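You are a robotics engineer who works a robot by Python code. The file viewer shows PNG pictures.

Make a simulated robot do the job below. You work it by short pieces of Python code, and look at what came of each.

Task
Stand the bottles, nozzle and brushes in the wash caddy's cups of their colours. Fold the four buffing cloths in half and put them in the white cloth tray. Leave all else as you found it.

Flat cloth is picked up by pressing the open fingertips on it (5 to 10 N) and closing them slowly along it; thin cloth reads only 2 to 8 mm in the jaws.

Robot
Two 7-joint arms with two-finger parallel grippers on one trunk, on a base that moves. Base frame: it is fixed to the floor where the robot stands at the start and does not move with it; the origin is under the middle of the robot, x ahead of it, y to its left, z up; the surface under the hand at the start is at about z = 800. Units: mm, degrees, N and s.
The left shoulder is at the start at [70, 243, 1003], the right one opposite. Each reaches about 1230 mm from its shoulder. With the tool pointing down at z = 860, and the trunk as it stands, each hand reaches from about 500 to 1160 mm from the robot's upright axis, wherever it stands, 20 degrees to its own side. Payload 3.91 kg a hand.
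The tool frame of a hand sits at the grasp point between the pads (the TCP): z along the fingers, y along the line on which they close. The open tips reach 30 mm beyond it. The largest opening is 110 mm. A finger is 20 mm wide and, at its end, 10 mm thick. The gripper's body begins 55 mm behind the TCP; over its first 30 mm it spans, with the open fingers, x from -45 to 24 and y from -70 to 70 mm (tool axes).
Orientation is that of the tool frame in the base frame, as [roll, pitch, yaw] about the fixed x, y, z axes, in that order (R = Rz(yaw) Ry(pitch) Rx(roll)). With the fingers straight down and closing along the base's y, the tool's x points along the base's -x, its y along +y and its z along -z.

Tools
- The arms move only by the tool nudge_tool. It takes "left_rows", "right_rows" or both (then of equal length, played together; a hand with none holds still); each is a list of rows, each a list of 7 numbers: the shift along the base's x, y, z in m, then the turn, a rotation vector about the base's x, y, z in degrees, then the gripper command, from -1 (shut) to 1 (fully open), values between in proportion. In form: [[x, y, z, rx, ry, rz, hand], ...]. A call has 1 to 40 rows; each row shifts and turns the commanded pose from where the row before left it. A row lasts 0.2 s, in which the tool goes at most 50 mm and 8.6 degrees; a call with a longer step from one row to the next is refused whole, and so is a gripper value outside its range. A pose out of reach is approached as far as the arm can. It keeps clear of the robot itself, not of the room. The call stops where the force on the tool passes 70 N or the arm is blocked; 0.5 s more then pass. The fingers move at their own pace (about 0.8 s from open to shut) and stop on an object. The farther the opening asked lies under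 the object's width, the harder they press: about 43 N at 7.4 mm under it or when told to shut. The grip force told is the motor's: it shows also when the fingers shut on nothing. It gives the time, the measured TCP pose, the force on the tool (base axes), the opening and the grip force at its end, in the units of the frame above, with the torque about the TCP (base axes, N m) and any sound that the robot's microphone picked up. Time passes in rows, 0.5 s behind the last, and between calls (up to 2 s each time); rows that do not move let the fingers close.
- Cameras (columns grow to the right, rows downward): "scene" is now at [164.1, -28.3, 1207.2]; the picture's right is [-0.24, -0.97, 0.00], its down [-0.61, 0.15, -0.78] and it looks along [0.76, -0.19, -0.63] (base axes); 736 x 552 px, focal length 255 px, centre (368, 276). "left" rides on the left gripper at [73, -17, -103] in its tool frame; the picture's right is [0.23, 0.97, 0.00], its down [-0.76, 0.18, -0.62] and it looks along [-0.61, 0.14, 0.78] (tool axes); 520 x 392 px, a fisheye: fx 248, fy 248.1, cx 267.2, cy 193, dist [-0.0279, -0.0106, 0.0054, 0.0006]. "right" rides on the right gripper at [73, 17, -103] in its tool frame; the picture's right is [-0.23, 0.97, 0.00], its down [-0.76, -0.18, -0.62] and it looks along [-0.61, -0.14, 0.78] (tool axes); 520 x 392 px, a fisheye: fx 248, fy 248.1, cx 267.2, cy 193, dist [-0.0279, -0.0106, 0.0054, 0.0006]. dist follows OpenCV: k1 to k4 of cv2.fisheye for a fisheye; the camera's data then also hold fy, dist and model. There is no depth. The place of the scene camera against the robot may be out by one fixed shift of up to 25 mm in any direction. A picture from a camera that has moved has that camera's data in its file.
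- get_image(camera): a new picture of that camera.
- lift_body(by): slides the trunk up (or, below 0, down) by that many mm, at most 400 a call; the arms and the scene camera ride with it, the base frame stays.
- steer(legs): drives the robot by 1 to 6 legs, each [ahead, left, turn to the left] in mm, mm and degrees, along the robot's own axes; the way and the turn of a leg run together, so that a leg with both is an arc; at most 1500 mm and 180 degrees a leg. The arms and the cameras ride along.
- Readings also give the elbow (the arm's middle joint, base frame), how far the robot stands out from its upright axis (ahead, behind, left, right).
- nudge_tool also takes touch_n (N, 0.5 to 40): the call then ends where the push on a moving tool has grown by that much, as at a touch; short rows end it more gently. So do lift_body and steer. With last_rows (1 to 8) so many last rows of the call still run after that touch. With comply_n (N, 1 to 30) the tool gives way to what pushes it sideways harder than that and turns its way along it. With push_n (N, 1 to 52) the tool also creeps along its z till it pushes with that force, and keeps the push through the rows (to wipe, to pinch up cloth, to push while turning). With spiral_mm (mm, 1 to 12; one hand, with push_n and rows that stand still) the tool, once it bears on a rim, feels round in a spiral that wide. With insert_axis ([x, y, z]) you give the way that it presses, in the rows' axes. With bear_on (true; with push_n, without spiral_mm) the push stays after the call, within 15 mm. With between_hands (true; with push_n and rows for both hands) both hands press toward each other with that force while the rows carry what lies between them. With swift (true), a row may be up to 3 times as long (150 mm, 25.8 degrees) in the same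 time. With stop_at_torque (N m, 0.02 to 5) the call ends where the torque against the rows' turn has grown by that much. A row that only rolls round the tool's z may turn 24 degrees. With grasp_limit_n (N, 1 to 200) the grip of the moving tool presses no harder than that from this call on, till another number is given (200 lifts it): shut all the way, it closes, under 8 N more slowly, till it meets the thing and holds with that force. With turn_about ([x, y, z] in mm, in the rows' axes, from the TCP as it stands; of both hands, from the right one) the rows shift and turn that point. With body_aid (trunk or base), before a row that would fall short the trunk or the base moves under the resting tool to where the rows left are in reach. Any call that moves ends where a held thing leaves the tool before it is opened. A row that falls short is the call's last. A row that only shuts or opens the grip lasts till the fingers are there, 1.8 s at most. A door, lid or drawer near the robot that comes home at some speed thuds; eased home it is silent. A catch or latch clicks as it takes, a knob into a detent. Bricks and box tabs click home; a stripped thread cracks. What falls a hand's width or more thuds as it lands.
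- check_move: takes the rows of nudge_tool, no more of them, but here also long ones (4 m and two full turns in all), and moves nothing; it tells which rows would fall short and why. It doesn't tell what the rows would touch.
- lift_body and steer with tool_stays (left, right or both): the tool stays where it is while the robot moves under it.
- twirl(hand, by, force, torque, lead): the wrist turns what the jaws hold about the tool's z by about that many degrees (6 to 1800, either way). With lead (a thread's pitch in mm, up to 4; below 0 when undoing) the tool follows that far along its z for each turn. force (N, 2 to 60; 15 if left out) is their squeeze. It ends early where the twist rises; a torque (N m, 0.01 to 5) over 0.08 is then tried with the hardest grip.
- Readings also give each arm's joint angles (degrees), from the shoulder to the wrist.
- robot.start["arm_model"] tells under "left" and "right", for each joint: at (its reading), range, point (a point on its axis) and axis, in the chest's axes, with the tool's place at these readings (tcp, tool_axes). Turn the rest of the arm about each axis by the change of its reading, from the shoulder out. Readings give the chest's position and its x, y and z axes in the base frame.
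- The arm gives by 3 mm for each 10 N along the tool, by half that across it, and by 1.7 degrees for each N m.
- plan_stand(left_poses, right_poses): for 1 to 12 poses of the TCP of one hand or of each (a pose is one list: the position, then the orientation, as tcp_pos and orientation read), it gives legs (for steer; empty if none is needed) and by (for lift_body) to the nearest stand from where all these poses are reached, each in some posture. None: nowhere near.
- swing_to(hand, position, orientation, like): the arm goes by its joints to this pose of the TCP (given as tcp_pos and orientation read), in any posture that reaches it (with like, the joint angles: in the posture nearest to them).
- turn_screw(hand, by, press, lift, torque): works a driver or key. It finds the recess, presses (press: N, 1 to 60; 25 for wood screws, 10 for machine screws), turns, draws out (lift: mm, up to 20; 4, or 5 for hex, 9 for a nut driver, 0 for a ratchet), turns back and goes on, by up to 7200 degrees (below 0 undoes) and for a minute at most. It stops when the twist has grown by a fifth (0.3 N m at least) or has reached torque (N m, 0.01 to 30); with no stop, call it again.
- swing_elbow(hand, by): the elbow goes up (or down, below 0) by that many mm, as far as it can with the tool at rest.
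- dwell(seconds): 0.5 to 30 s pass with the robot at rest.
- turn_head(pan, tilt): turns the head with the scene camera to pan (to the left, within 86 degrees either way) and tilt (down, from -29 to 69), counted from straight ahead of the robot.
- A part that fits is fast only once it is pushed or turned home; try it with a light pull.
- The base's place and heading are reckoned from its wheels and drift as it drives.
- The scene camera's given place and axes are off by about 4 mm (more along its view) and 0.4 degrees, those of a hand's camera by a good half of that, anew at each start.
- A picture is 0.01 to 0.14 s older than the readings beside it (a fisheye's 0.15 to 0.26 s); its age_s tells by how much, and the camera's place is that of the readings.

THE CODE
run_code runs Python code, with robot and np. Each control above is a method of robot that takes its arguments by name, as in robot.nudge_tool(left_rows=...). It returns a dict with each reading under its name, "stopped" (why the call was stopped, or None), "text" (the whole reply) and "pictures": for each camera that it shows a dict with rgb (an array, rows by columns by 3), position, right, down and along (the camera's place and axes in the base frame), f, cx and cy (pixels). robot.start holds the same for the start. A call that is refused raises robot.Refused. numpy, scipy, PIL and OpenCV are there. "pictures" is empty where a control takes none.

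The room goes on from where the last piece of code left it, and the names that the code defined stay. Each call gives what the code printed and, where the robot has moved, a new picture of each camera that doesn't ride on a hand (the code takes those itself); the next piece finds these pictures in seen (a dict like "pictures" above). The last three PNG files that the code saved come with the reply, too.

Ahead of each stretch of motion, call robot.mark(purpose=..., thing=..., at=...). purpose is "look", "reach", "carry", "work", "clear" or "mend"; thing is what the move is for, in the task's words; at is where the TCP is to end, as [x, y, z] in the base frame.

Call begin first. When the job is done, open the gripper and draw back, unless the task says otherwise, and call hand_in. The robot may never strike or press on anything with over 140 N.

Request:
begin()

```text
The code runs in /workdir/runs/start0.
t: 0.0
left_tcp_pos: [888.3, 175.5, 1001.8]
left_orientation: [179.9, 0.0, -180.0]
left_force: [0.0, 0.0, 0.0]
left_wrist_torque: [0.0, 0.0, 0.0]
left_width: 109.9
left_grasp_force: 0.0
left_joint angles: [105.9, 34.6, -93.4, 81.9, 101.9, -97.0, 47.8]
left_elbow: [519.0, 519.0, 1128.0]
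right_tcp_pos: [602.3, -463.2, 1028.5]
right_orientation: [-180.0, 0.0, -180.0]
right_force: [0.0, 0.0, 0.0]
right_wrist_torque: [0.0, 0.0, 0.0]
right_width: 109.9
right_grasp_force: 0.1
right_joint angles: [-10.1, 121.0, 17.9, 117.0, 119.6, -81.2, 32.5]
right_elbow: [156.0, -700.0, 1281.0]
trunk travel left (down, up): [-448.0, 492.0]
robot x, y, heading: [-1.0, 1.6, 0.1]
stands out: [950.0, 270.0, 600.0, 800.0]
chest position: [8.7, -1.8, 1002.0]
chest axes: [[1.0, 0.0002, -0.0087], [-0.0002, 1.0, 0.0019], [0.0087, -0.0019, 1.0]]
head pan, tilt: [-14.1, 38.2]
at 0 s; pictures: scene
```

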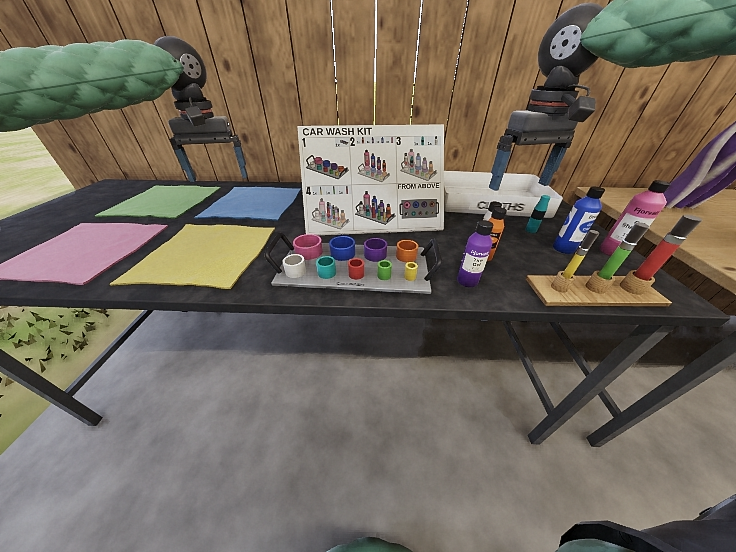

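```python
from PIL import Image
import pprint, os
print(robot.start.keys())
pprint.pprint({k:v for k,v in robot.start.items() if k not in ('pictures','text')})
print([m for m in dir(robot) if not m.startswith('_')])
r=robot.get_image(camera='scene')
p=r['pictures']['scene']
print({k:v for k,v in p.items() if k!='rgb'})
Image.fromarray(p['rgb']).resize((1472,1104),Image.LANCZOS).save('scene.png')
for c in ('left','right'):
    r=robot.get_image(camera=c); q=r['pictures'][c]
    print({k:v for k,v in q.items() if k!='rgb'})
    Image.fromarray(q['rgb']).resize((1040,784),Image.LANCZOS).save(c+'.png')
```

```text
dict_keys(['stopped', 'text', 't', 'left_tcp_pos', 'left_orientation', 'left_force', 'left_wrist_torque', 'left_width', 'left_grasp_force', 'left_joint angles', 'left_elbow', 'right_tcp_pos', 'right_orientation', 'right_force', 'right_wrist_torque', 'right_width', 'right_grasp_force', 'right_joint angles', 'right_elbow', 'trunk travel left (down, up)', 'robot x, y, heading', 'stands out', 'chest position', 'chest axes', 'head pan, tilt', 'pictures', 'arm_model'])
{'arm_model': {'left': {'at': [105.88,
                               34.56,
                               -93.44,
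                               81.95,
                               101.87,
                               -97.03,
                               47.76],
                        'axis': [[0.0, -1.0, 0.0019],
                                 [-0.282, 0.0018, 0.9594],
                                 [-0.7901, -0.5677, -0.2312],
                                 [0.2488, 0.0477, -0.9674],
                                 [-0.6653, 0.7342, -0.135],
                                 [-0.74, -0.6725, -0.0108],
                                 [-0.0165, 0.0021, 0.9999]],
                        'point': [[61.3, 157.7, 1.0],
                                  [61.3, 244.4, 0.8],
                                  [189.5, 336.5, 38.3],
                                  [509.4, 520.9, 129.7],
                                  [641.8, 428.7, 159.2],
                                  [867.7, 179.5, 205.0],
                                  [868.6, 179.4, 150.0]],
                        'range': [[-66.0, 170.0],
                                  [-23.0, 147.0],
                                  [-147.0, 147.0],
                                  [2.0, 144.0],
                                  [-164.0, 164.0],
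                                  [-115.0, 115.0],
                                  [-172.0, 172.0]],
                        'slides': [False,
                                   False,
                                   False,
                                   False,
                                   False,
                                   False,
                                   False],
                        'tcp': [870.8, 179.1, 15.0],
                        'tool_axes': [[-0.9999, -0.0004, -0.0165],
                                      [-0.0003, 1.0, -0.0022],
                                      [0.0165, -0.0021, -0.9999]]},
               'right': {'at': [-10.1,
                                121.04,
                                17.91,
                                116.99,
                                119.64,
                                -81.17,
                                32.49],
                         'axis': [[0.0, -1.0, 0.0019],
                                  [-0.986, 0.0003, 0.1668],
                                  [0.086, -0.8558, 0.51],
                                  [-0.1673, 0.4923, 0.8542],
                                  [0.8362, 0.5299, -0.1416],
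                                  [0.5367, -0.8437, 0.0124],
                                  [0.0168, -0.004, -0.9999]],
                         'point': [[61.3, -154.0, 1.6],
                                   [61.3, -240.6, 1.7],
                                   [75.3, -379.5, 84.5],
                                   [144.3, -697.6, 281.3],
                                   [297.2, -638.6, 277.2],
                                   [581.1, -458.7, 229.2],
                                   [582.0, -458.9, 174.2]],
                         'range': [[-66.0, 170.0],
                                   [-23.0, 147.0],
                                   [-147.0, 147.0],
                                   [2.0, 144.0],
                                   [-164.0, 164.0],
                                   [-115.0, 115.0],
                                   [-172.0, 172.0]],
                         'slides': [False,
                                    False,
                                    False,
                                    False,
                                    False,
                                    False,
                                    False],
                         'tcp': [584.3, -459.5, 39.2],
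                         'tool_axes': [[-0.9999, 0.0004, -0.0168],
                                       [0.0005, 1.0, -0.004],
                                       [0.0168, -0.004, -0.9999]]}},
 'chest axes': [[1.0, 0.0002, -0.0087],
                [-0.0002, 1.0, 0.0019],
                [0.0087, -0.0019, 1.0]],
 'chest position': [8.7, -1.8, 1002.0],
 'head pan, tilt': [-14.1, 38.2],
 'left_elbow': [519.0, 519.0, 1128.0],
 'left_force': [0.0, 0.0, 0.0],
 'left_grasp_force': 0.0,
 'left_joint angles': [105.9, 34.6, -93.4, 81.9, 101.9, -97.0, 47.8],
 'left_orientation': [179.9, 0.0, -180.0],
 'left_tcp_pos': [888.3, 175.5, 1001.8],
 'left_width': 109.9,
 'left_wrist_torque': [0.0, 0.0, 0.0],
 'right_elbow': [156.0, -700.0, 1281.0],
 'right_force': [0.0, 0.0, 0.0],
 'right_grasp_force': 0.1,
 'right_joint angles': [-10.1, 121.0, 17.9, 117.0, 119.6, -81.2, 32.5],
 'right_orientation': [-180.0, 0.0, -180.0],
 'right_tcp_pos': [602.3, -463.2, 1028.5],
 'right_width': 109.9,
 'right_wrist_torque': [0.0, 0.0, 0.0],
 'robot x, y, heading': [-1.0, 1.6, 0.1],
 'stands out': [950.0, 270.0, 600.0, 800.0],
 'stopped': None,
 't': 0.0,
 'trunk travel left (down, up)': [-448.0, 492.0]}
['Refused', 'start']
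{'position': array([ 164.1,  -28.3, 1207.2]), 'right': array([-2.439e-01, -9.698e-01,  3.000e-04]), 'down': array([-0.6064,  0.1522, -0.7804]), 'along': array([ 0.7568, -0.1905, -0.6252]), 'f': 255.2, 'cx': 368.0, 'cy': 276.0, 'age_s': 0.127}
{'position': array([ 815.2,  158.5, 1105.4]), 'right': array([-0.2264,  0.974 ,  0.0018]), 'down': array([0.7617, 0.1759, 0.6236]), 'along': array([ 0.6071,  0.1427, -0.7817]), 'f': 248.0, 'cx': 267.2, 'cy': 193.0, 'fy': 248.1, 'dist': array([-0.0279, -0.0106,  0.0054,  0.0006]), 'model': 'fisheye', 'age_s': 0.218}
{'position': array([ 529. , -445.1, 1132.2]), 'right': array([2.285e-01, 9.735e-01, 3.000e-04]), 'down': array([ 0.7611, -0.1789,  0.6234]), 'along': array([ 0.607 , -0.1423, -0.7818]), 'f': 248.0, 'cx': 267.2, 'cy': 193.0, 'fy': 248.1, 'dist': array([-0.0279, -0.0106,  0.0054,  0.0006]), 'model': 'fisheye', 'age_s': 0.206}
at 0 s; pictures: scene.png, left.png, right.png
```

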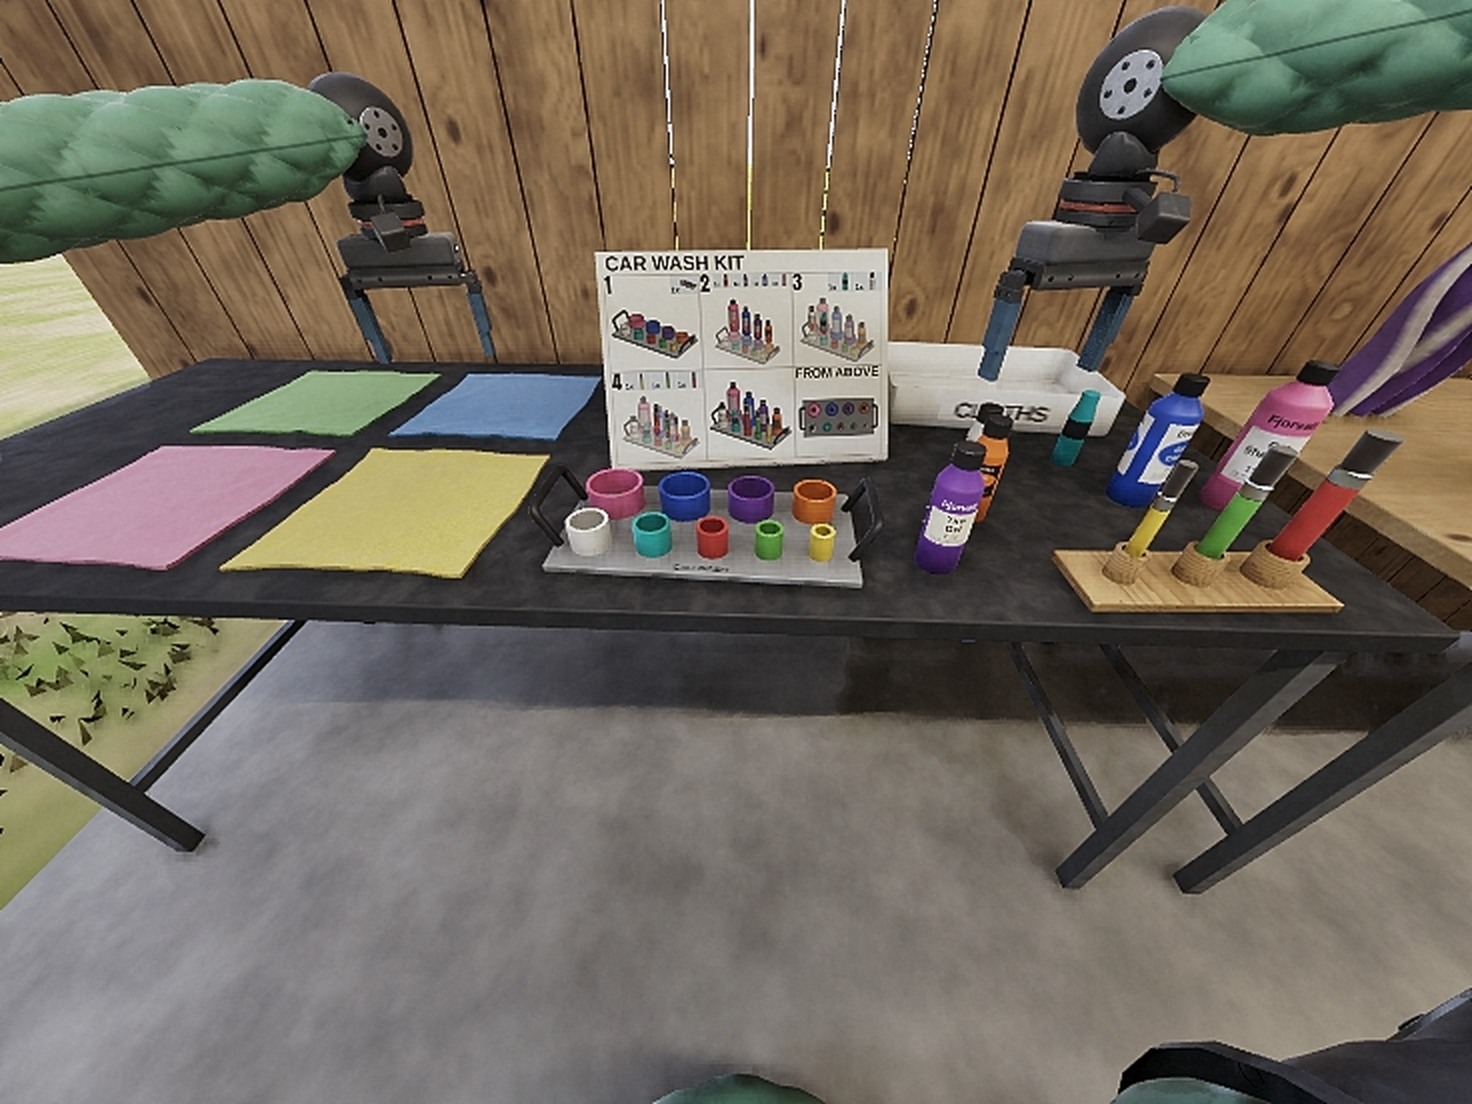

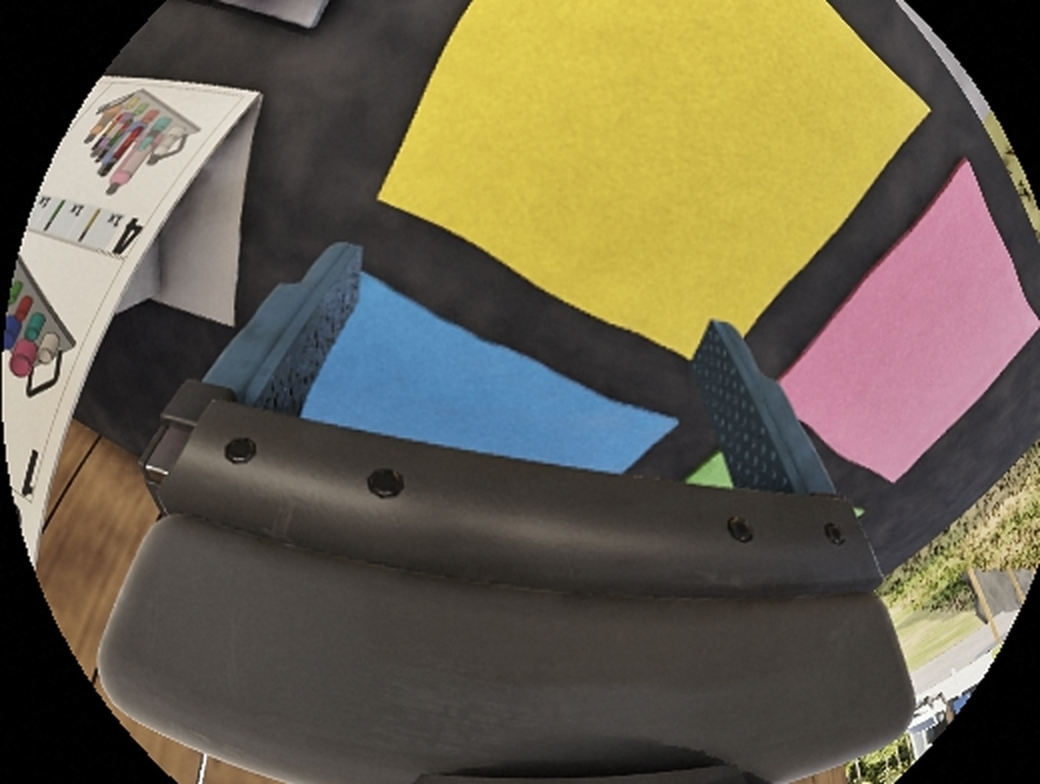

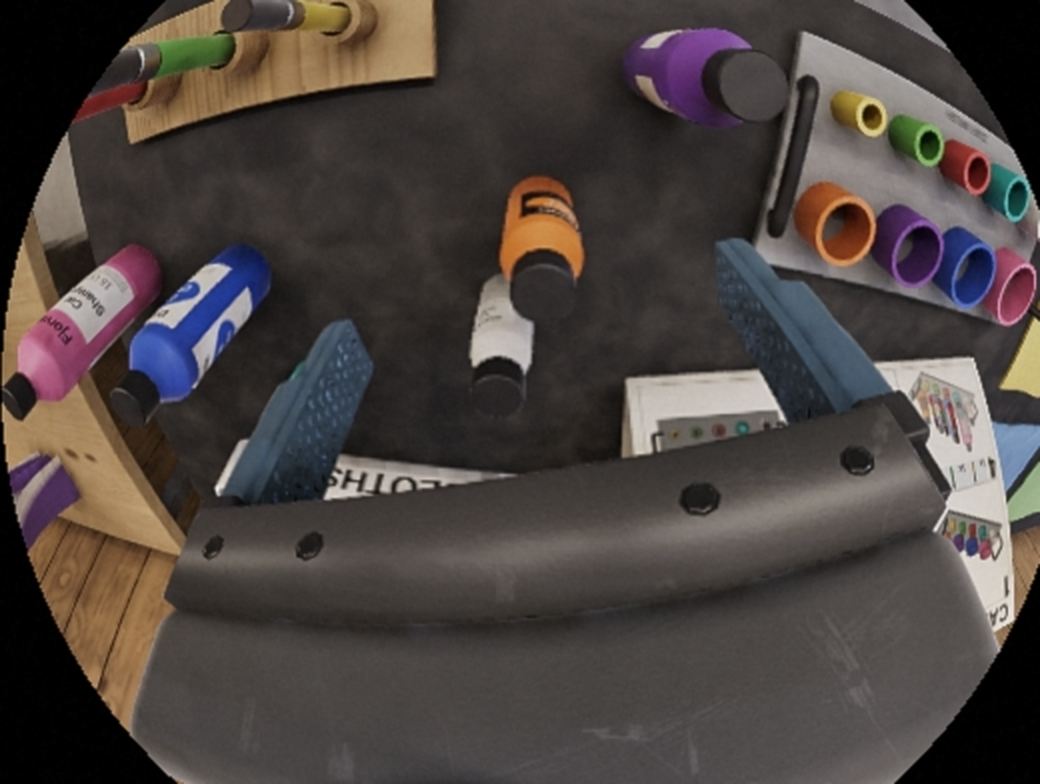

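```python
import cv2
from scipy.spatial.transform import Rotation as Rot
np.set_printoptions(precision=1,suppress=True,linewidth=160)
def shot(c): return robot.get_image(camera=c)['pictures'][c]
def crop(p,box,s,name,grid=0):
    x0,y0,x1,y1=box
    im=Image.fromarray(p['rgb'] if isinstance(p,dict) else p).crop(box).resize((int((x1-x0)*s),int((y1-y0)*s)),Image.BICUBIC)
    if grid:
        from PIL import ImageDraw
        d=ImageDraw.Draw(im)
        for x in range((x0//grid+1)*grid,x1,grid):
            X=(x-x0+.5)*s; d.line([(X,0),(X,8)],fill=(255,255,0)); d.text((X+2,8),str(x),fill=(255,255,0))
            for y in range((y0//grid+1)*grid,y1,grid):
                Y=(y-y0+.5)*s; d.line([(X-2,Y),(X+2,Y)],fill=(255,255,0)); d.line([(X,Y-2),(X,Y+2)],fill=(255,255,0))
        for y in range((y0//grid+1)*grid,y1,grid):
            Y=(y-y0+.5)*s; d.line([(0,Y),(8,Y)],fill=(255,255,0)); d.text((10,Y-5),str(y),fill=(255,255,0))
    im.save(name); return im
def ray(p,u,v):
    if 'dist' in p and p.get('model')=='fisheye':
        K=np.array([[p['f'],0,p['cx']],[0,p['fy'],p['cy']],[0,0,1.]])
        a=(u-p['cx'])/p['f']; b=(v-p['cy'])/p['fy']; td=np.hypot(a,b); k=p['dist']; t=td
        for _ in range(20):
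            t-= (t*(1+k[0]*t**2+k[1]*t**4+k[2]*t**6+k[3]*t**8)-td)/(1+3*k[0]*t**2+5*k[1]*t**4+7*k[2]*t**6+9*k[3]*t**8)
        s=np.sin(t)/max(td,1e-9)
        d=p['right']*a*s+p['down']*b*s+p['along']*np.cos(t)
    else:
        d=p['right']*(u-p['cx'])/p['f']+p['down']*(v-p['cy'])/p['f']+p['along']
    return np.array(p['position'],float),d/np.linalg.norm(d)
def onz(p,u,v,z):
    o,d=ray(p,u,v); return o+d*(z-o[2])/d[2]
def proj(p,P):
    P=np.atleast_2d(np.array(P,float))-p['position']
    x=P@p['right'];y=P@p['down'];z=P@p['along']
    if p.get('model')=='fisheye':
        r=np.hypot(x,y);t=np.arctan2(r,z);k=p['dist']
        td=t*(1+k[0]*t**2+k[1]*t**4+k[2]*t**6+k[3]*t**8)
        s=td/np.maximum(r,1e-9)
        return np.stack([p['cx']+p['f']*x*s,p['cy']+p['fy']*y*s],1)
    return np.stack([p['cx']+p['f']*x/z,p['cy']+p['f']*y/z],1)
def tri(*obs):
    A=np.zeros((3,3));b=np.zeros(3);rs=[]
    for p,u,v in obs:
        o,d=ray(p,u,v);M=np.eye(3)-np.outer(d,d);A+=M;b+=M@o;rs.append((o,M))
    X=np.linalg.solve(A,b)
    return X,[round(float(np.linalg.norm(M@(X-o))),1) for o,M in rs]
def avgshot(c,n=6):
    ps=[shot(c) for _ in range(n)]
    p=dict(ps[-1]); p['rgb']=np.mean([q['rgb'] for q in ps],0).round().astype(np.uint8); return p
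S0=avgshot('scene');L0=avgshot('left');R0=avgshot('right')
crop(S0,(290,115,455,240),8,'a.png')
crop(S0,(435,160,715,320),5,'b.png',20)
crop(S0,(250,215,460,305),7,'c.png',20)
```

```text
at 0 s; pictures: a.png, b.png, c.png
```

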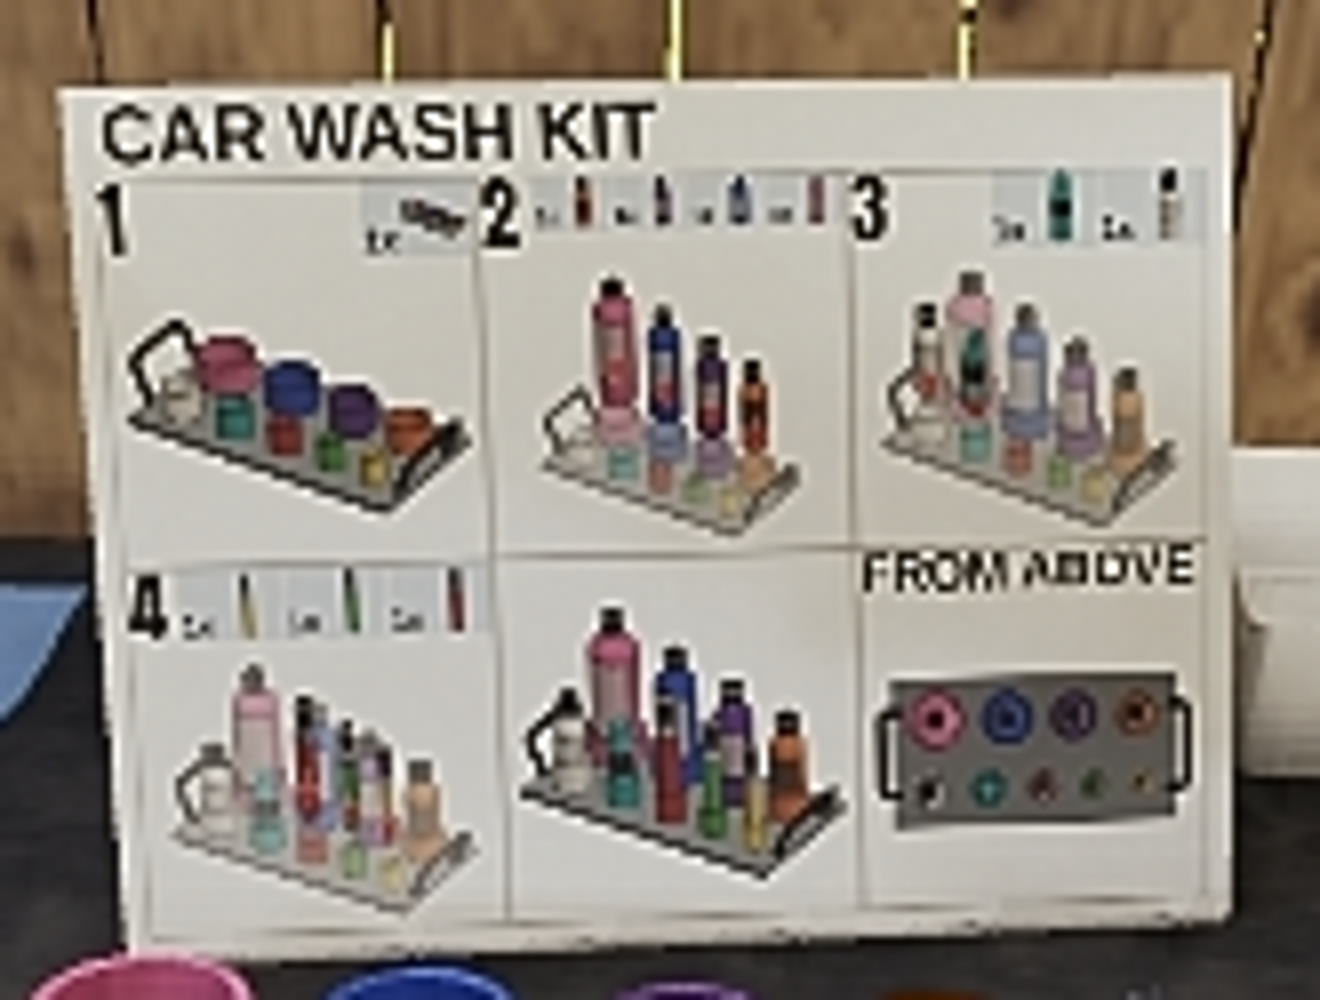

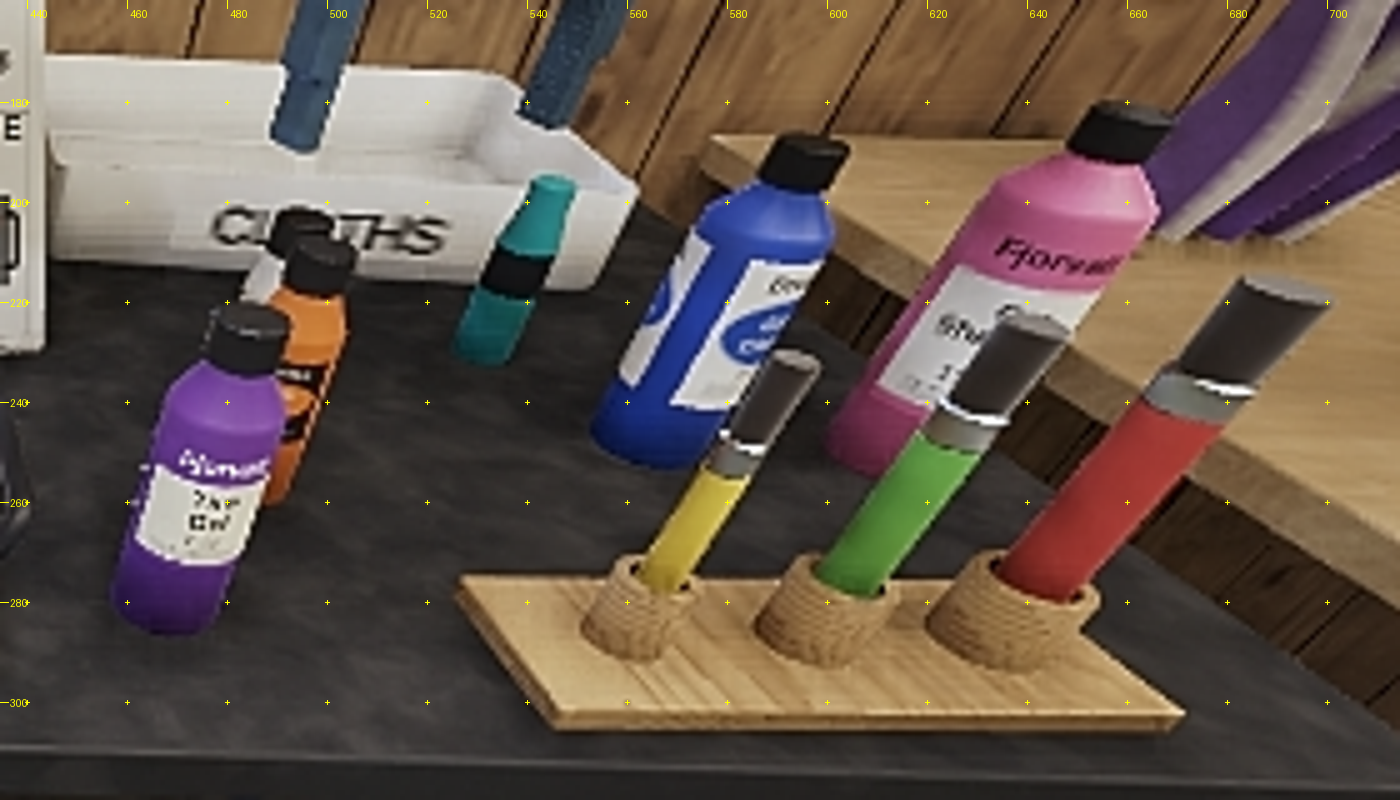

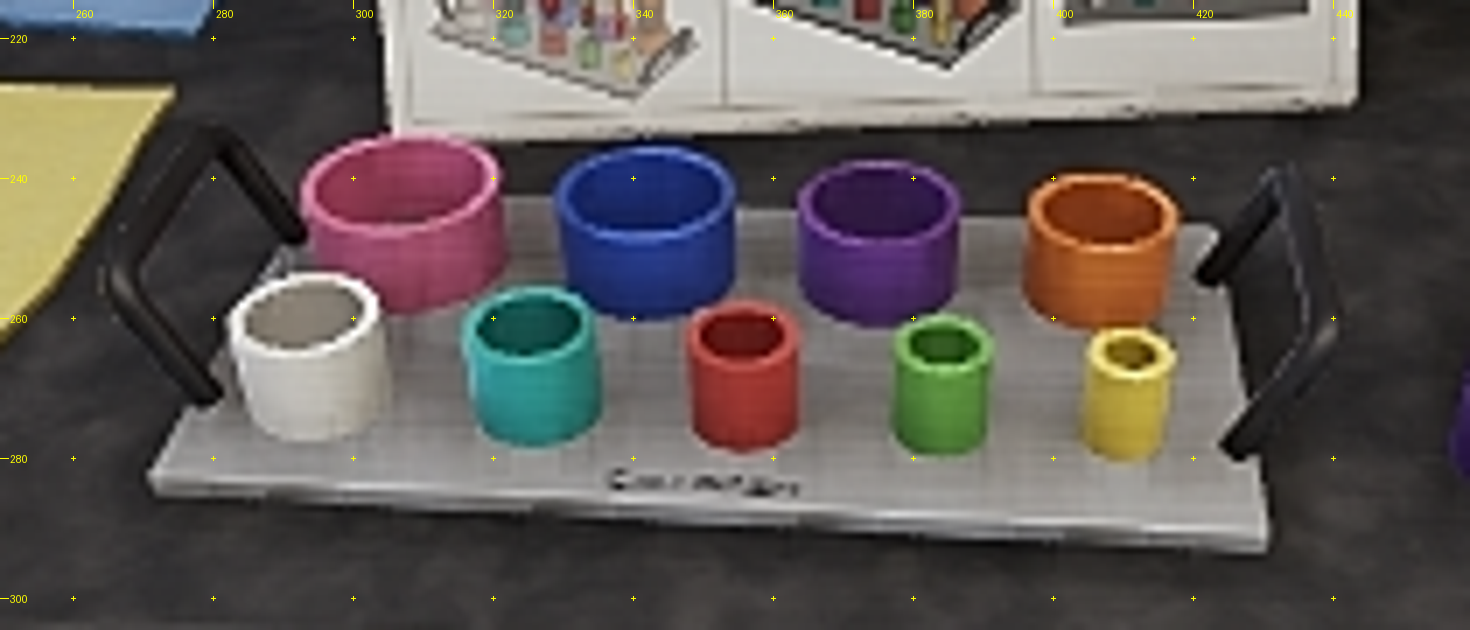

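```python
crop(R0,(360,0,520,180),8,'a.png',20)
crop(R0,(220,0,400,220),6,'b.png',20)
crop(R0,(0,0,230,240),5,'c.png',20)
```

```text
at 0 s; pictures: a.png, b.png, c.png
```

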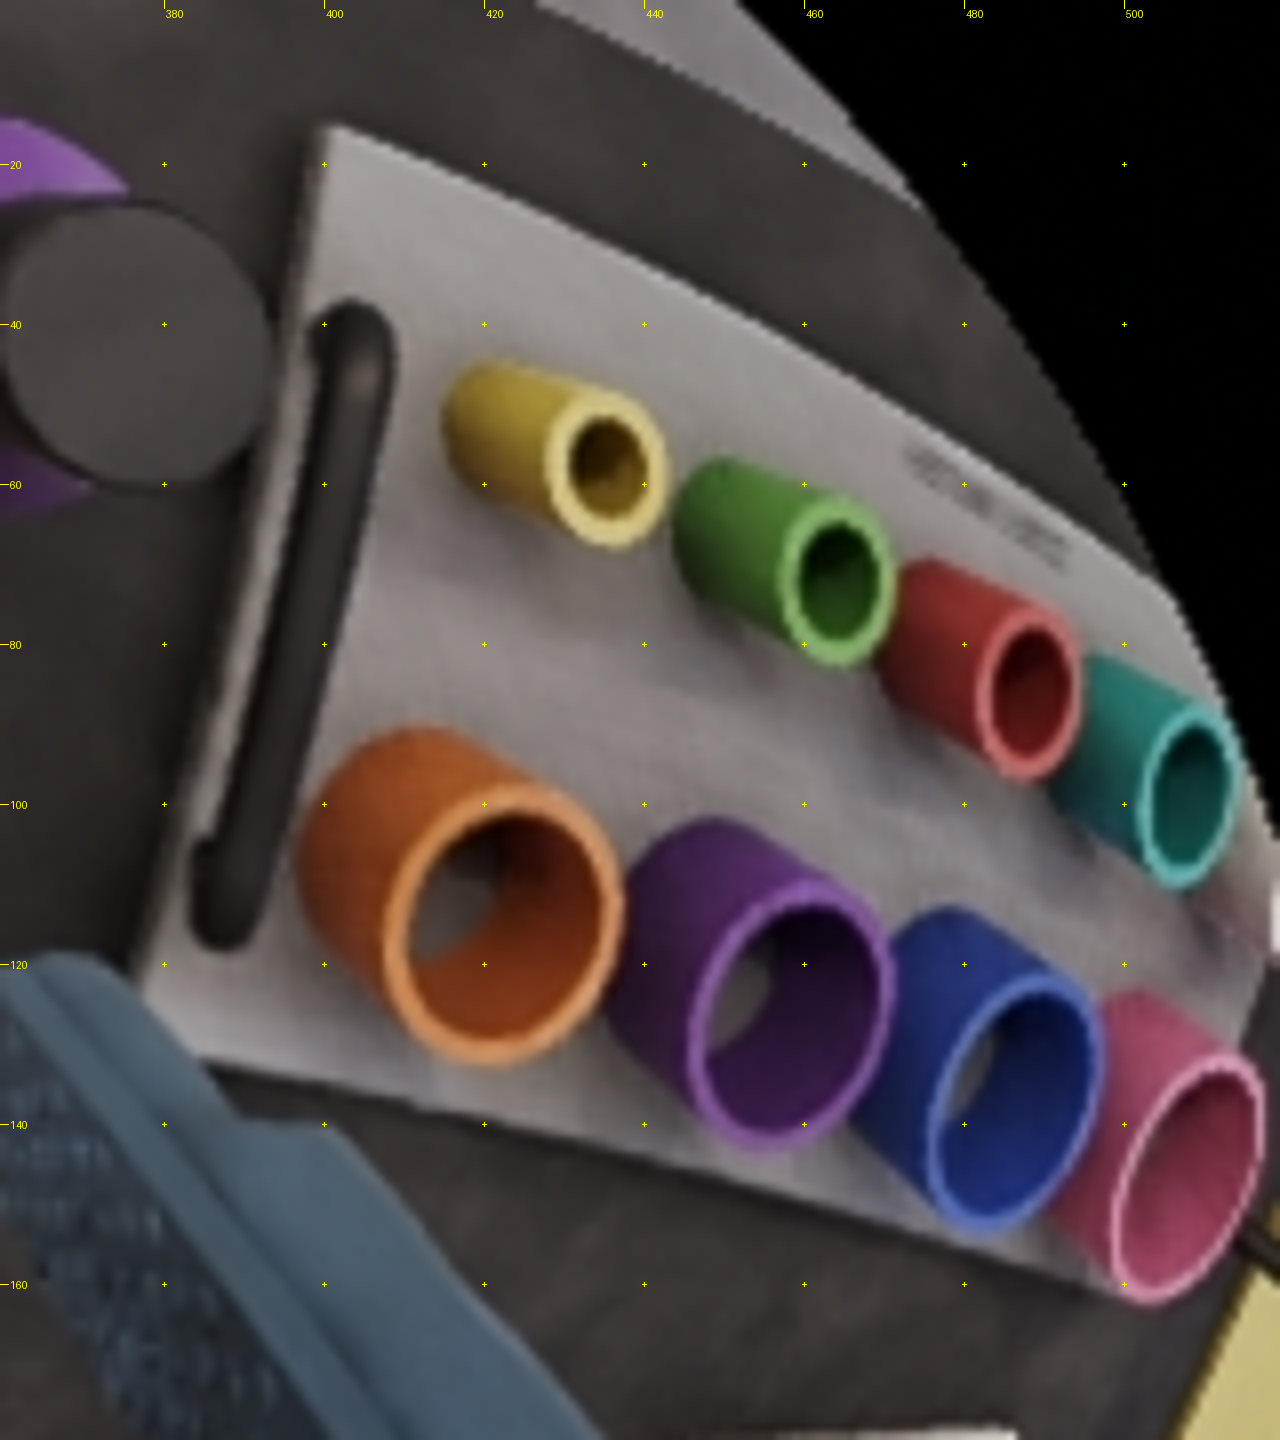

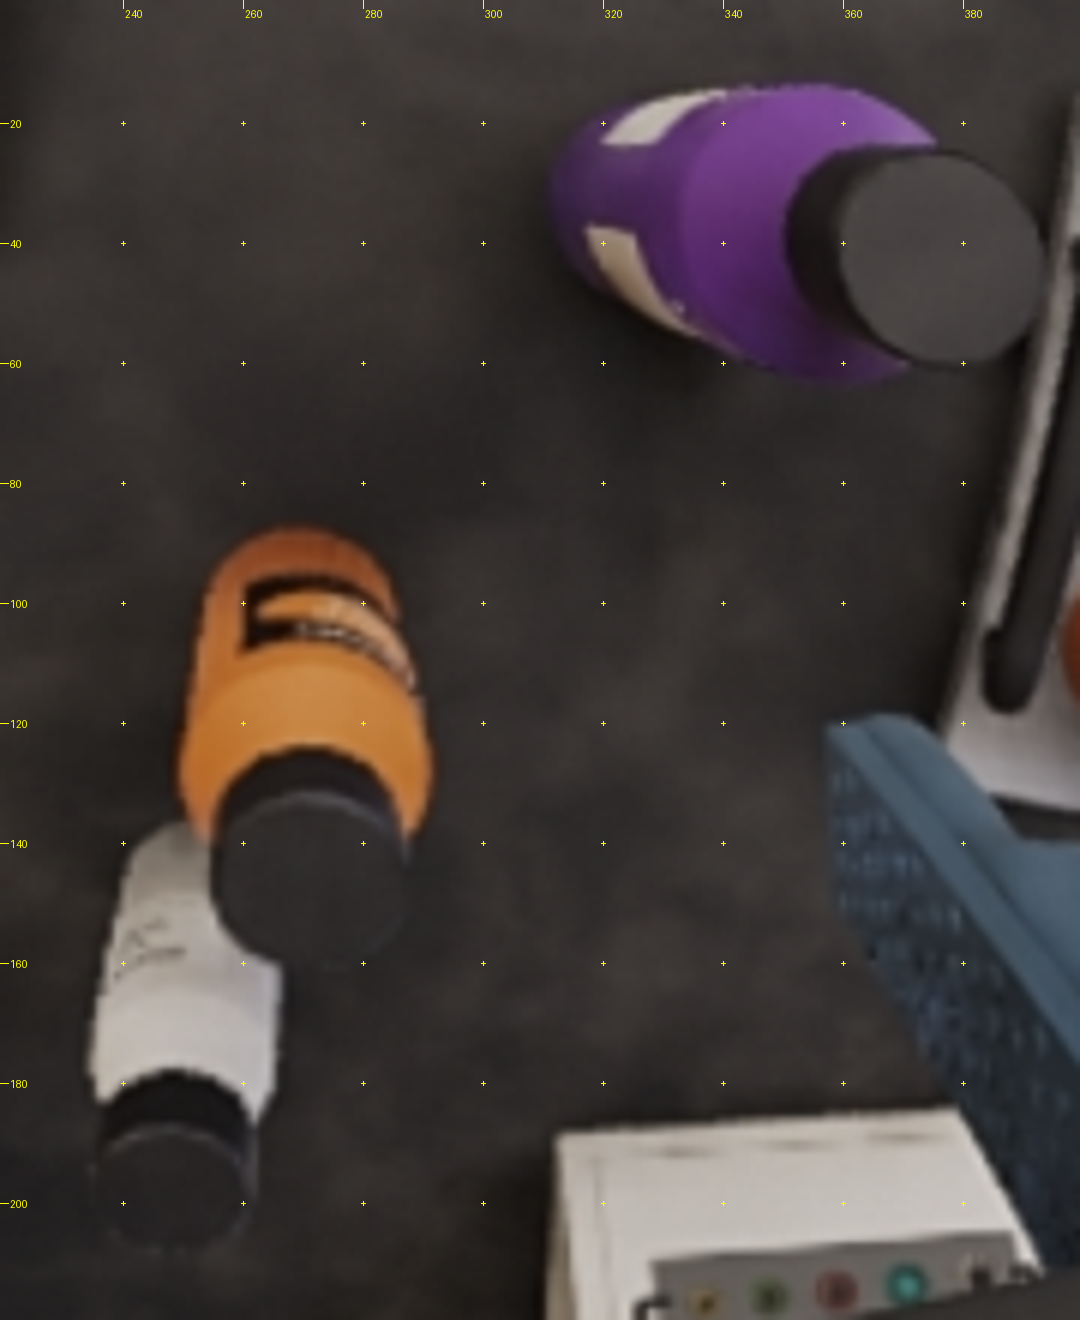

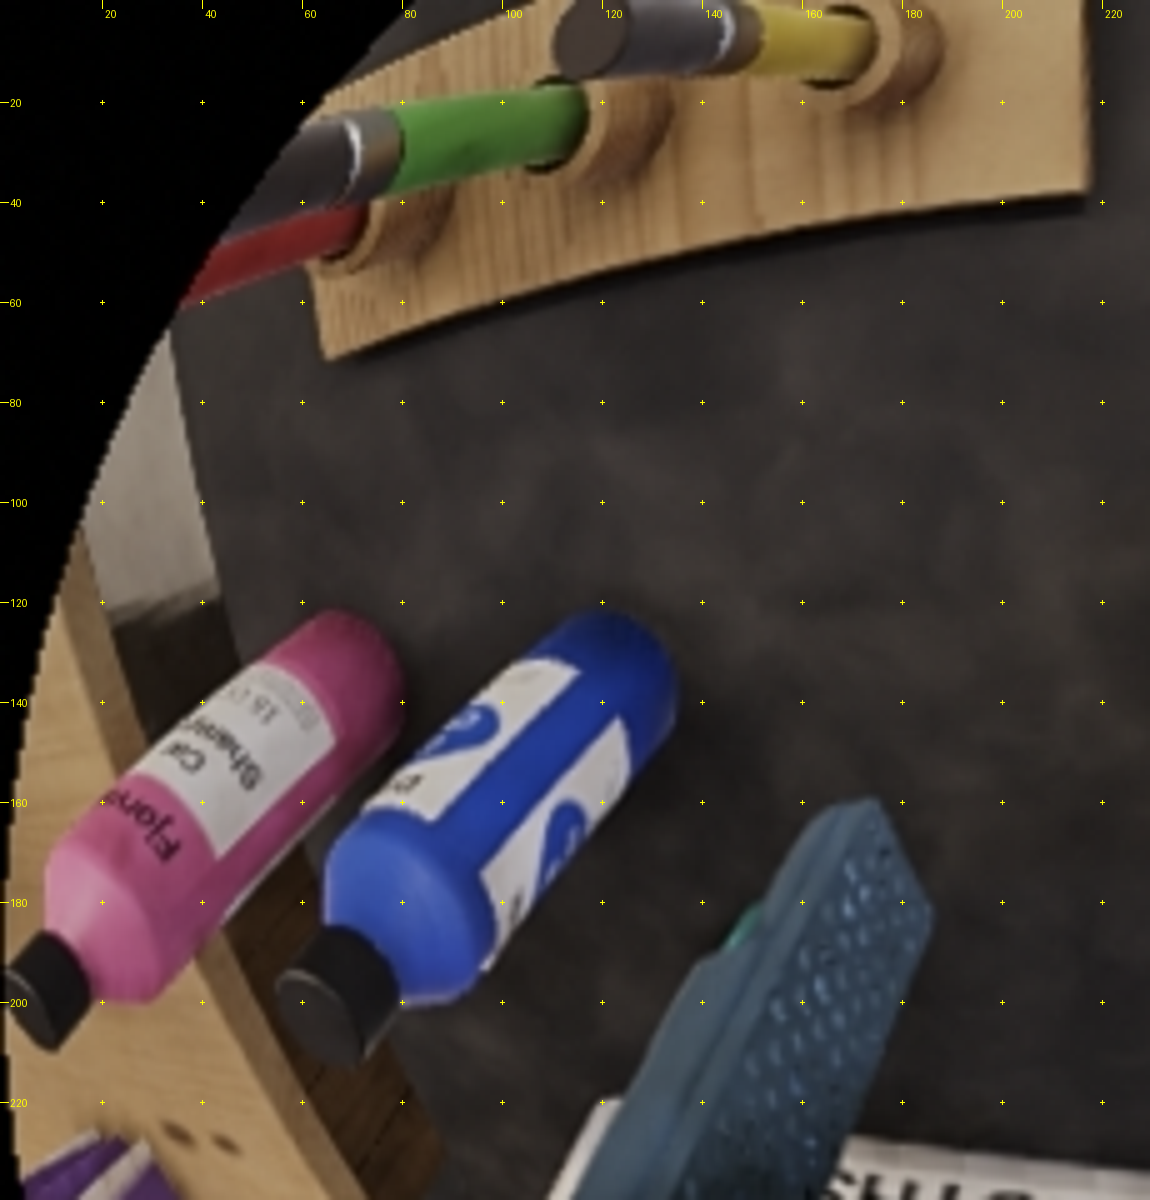

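```python
crop(S0,(0,165,160,305),9,'a.png',20)
crop(S0,(100,165,320,305),7,'b.png',20)
crop(L0,(0,0,520,280),3,'c.png',20)
```

```text
at 0 s; pictures: a.png, b.png, c.png
```

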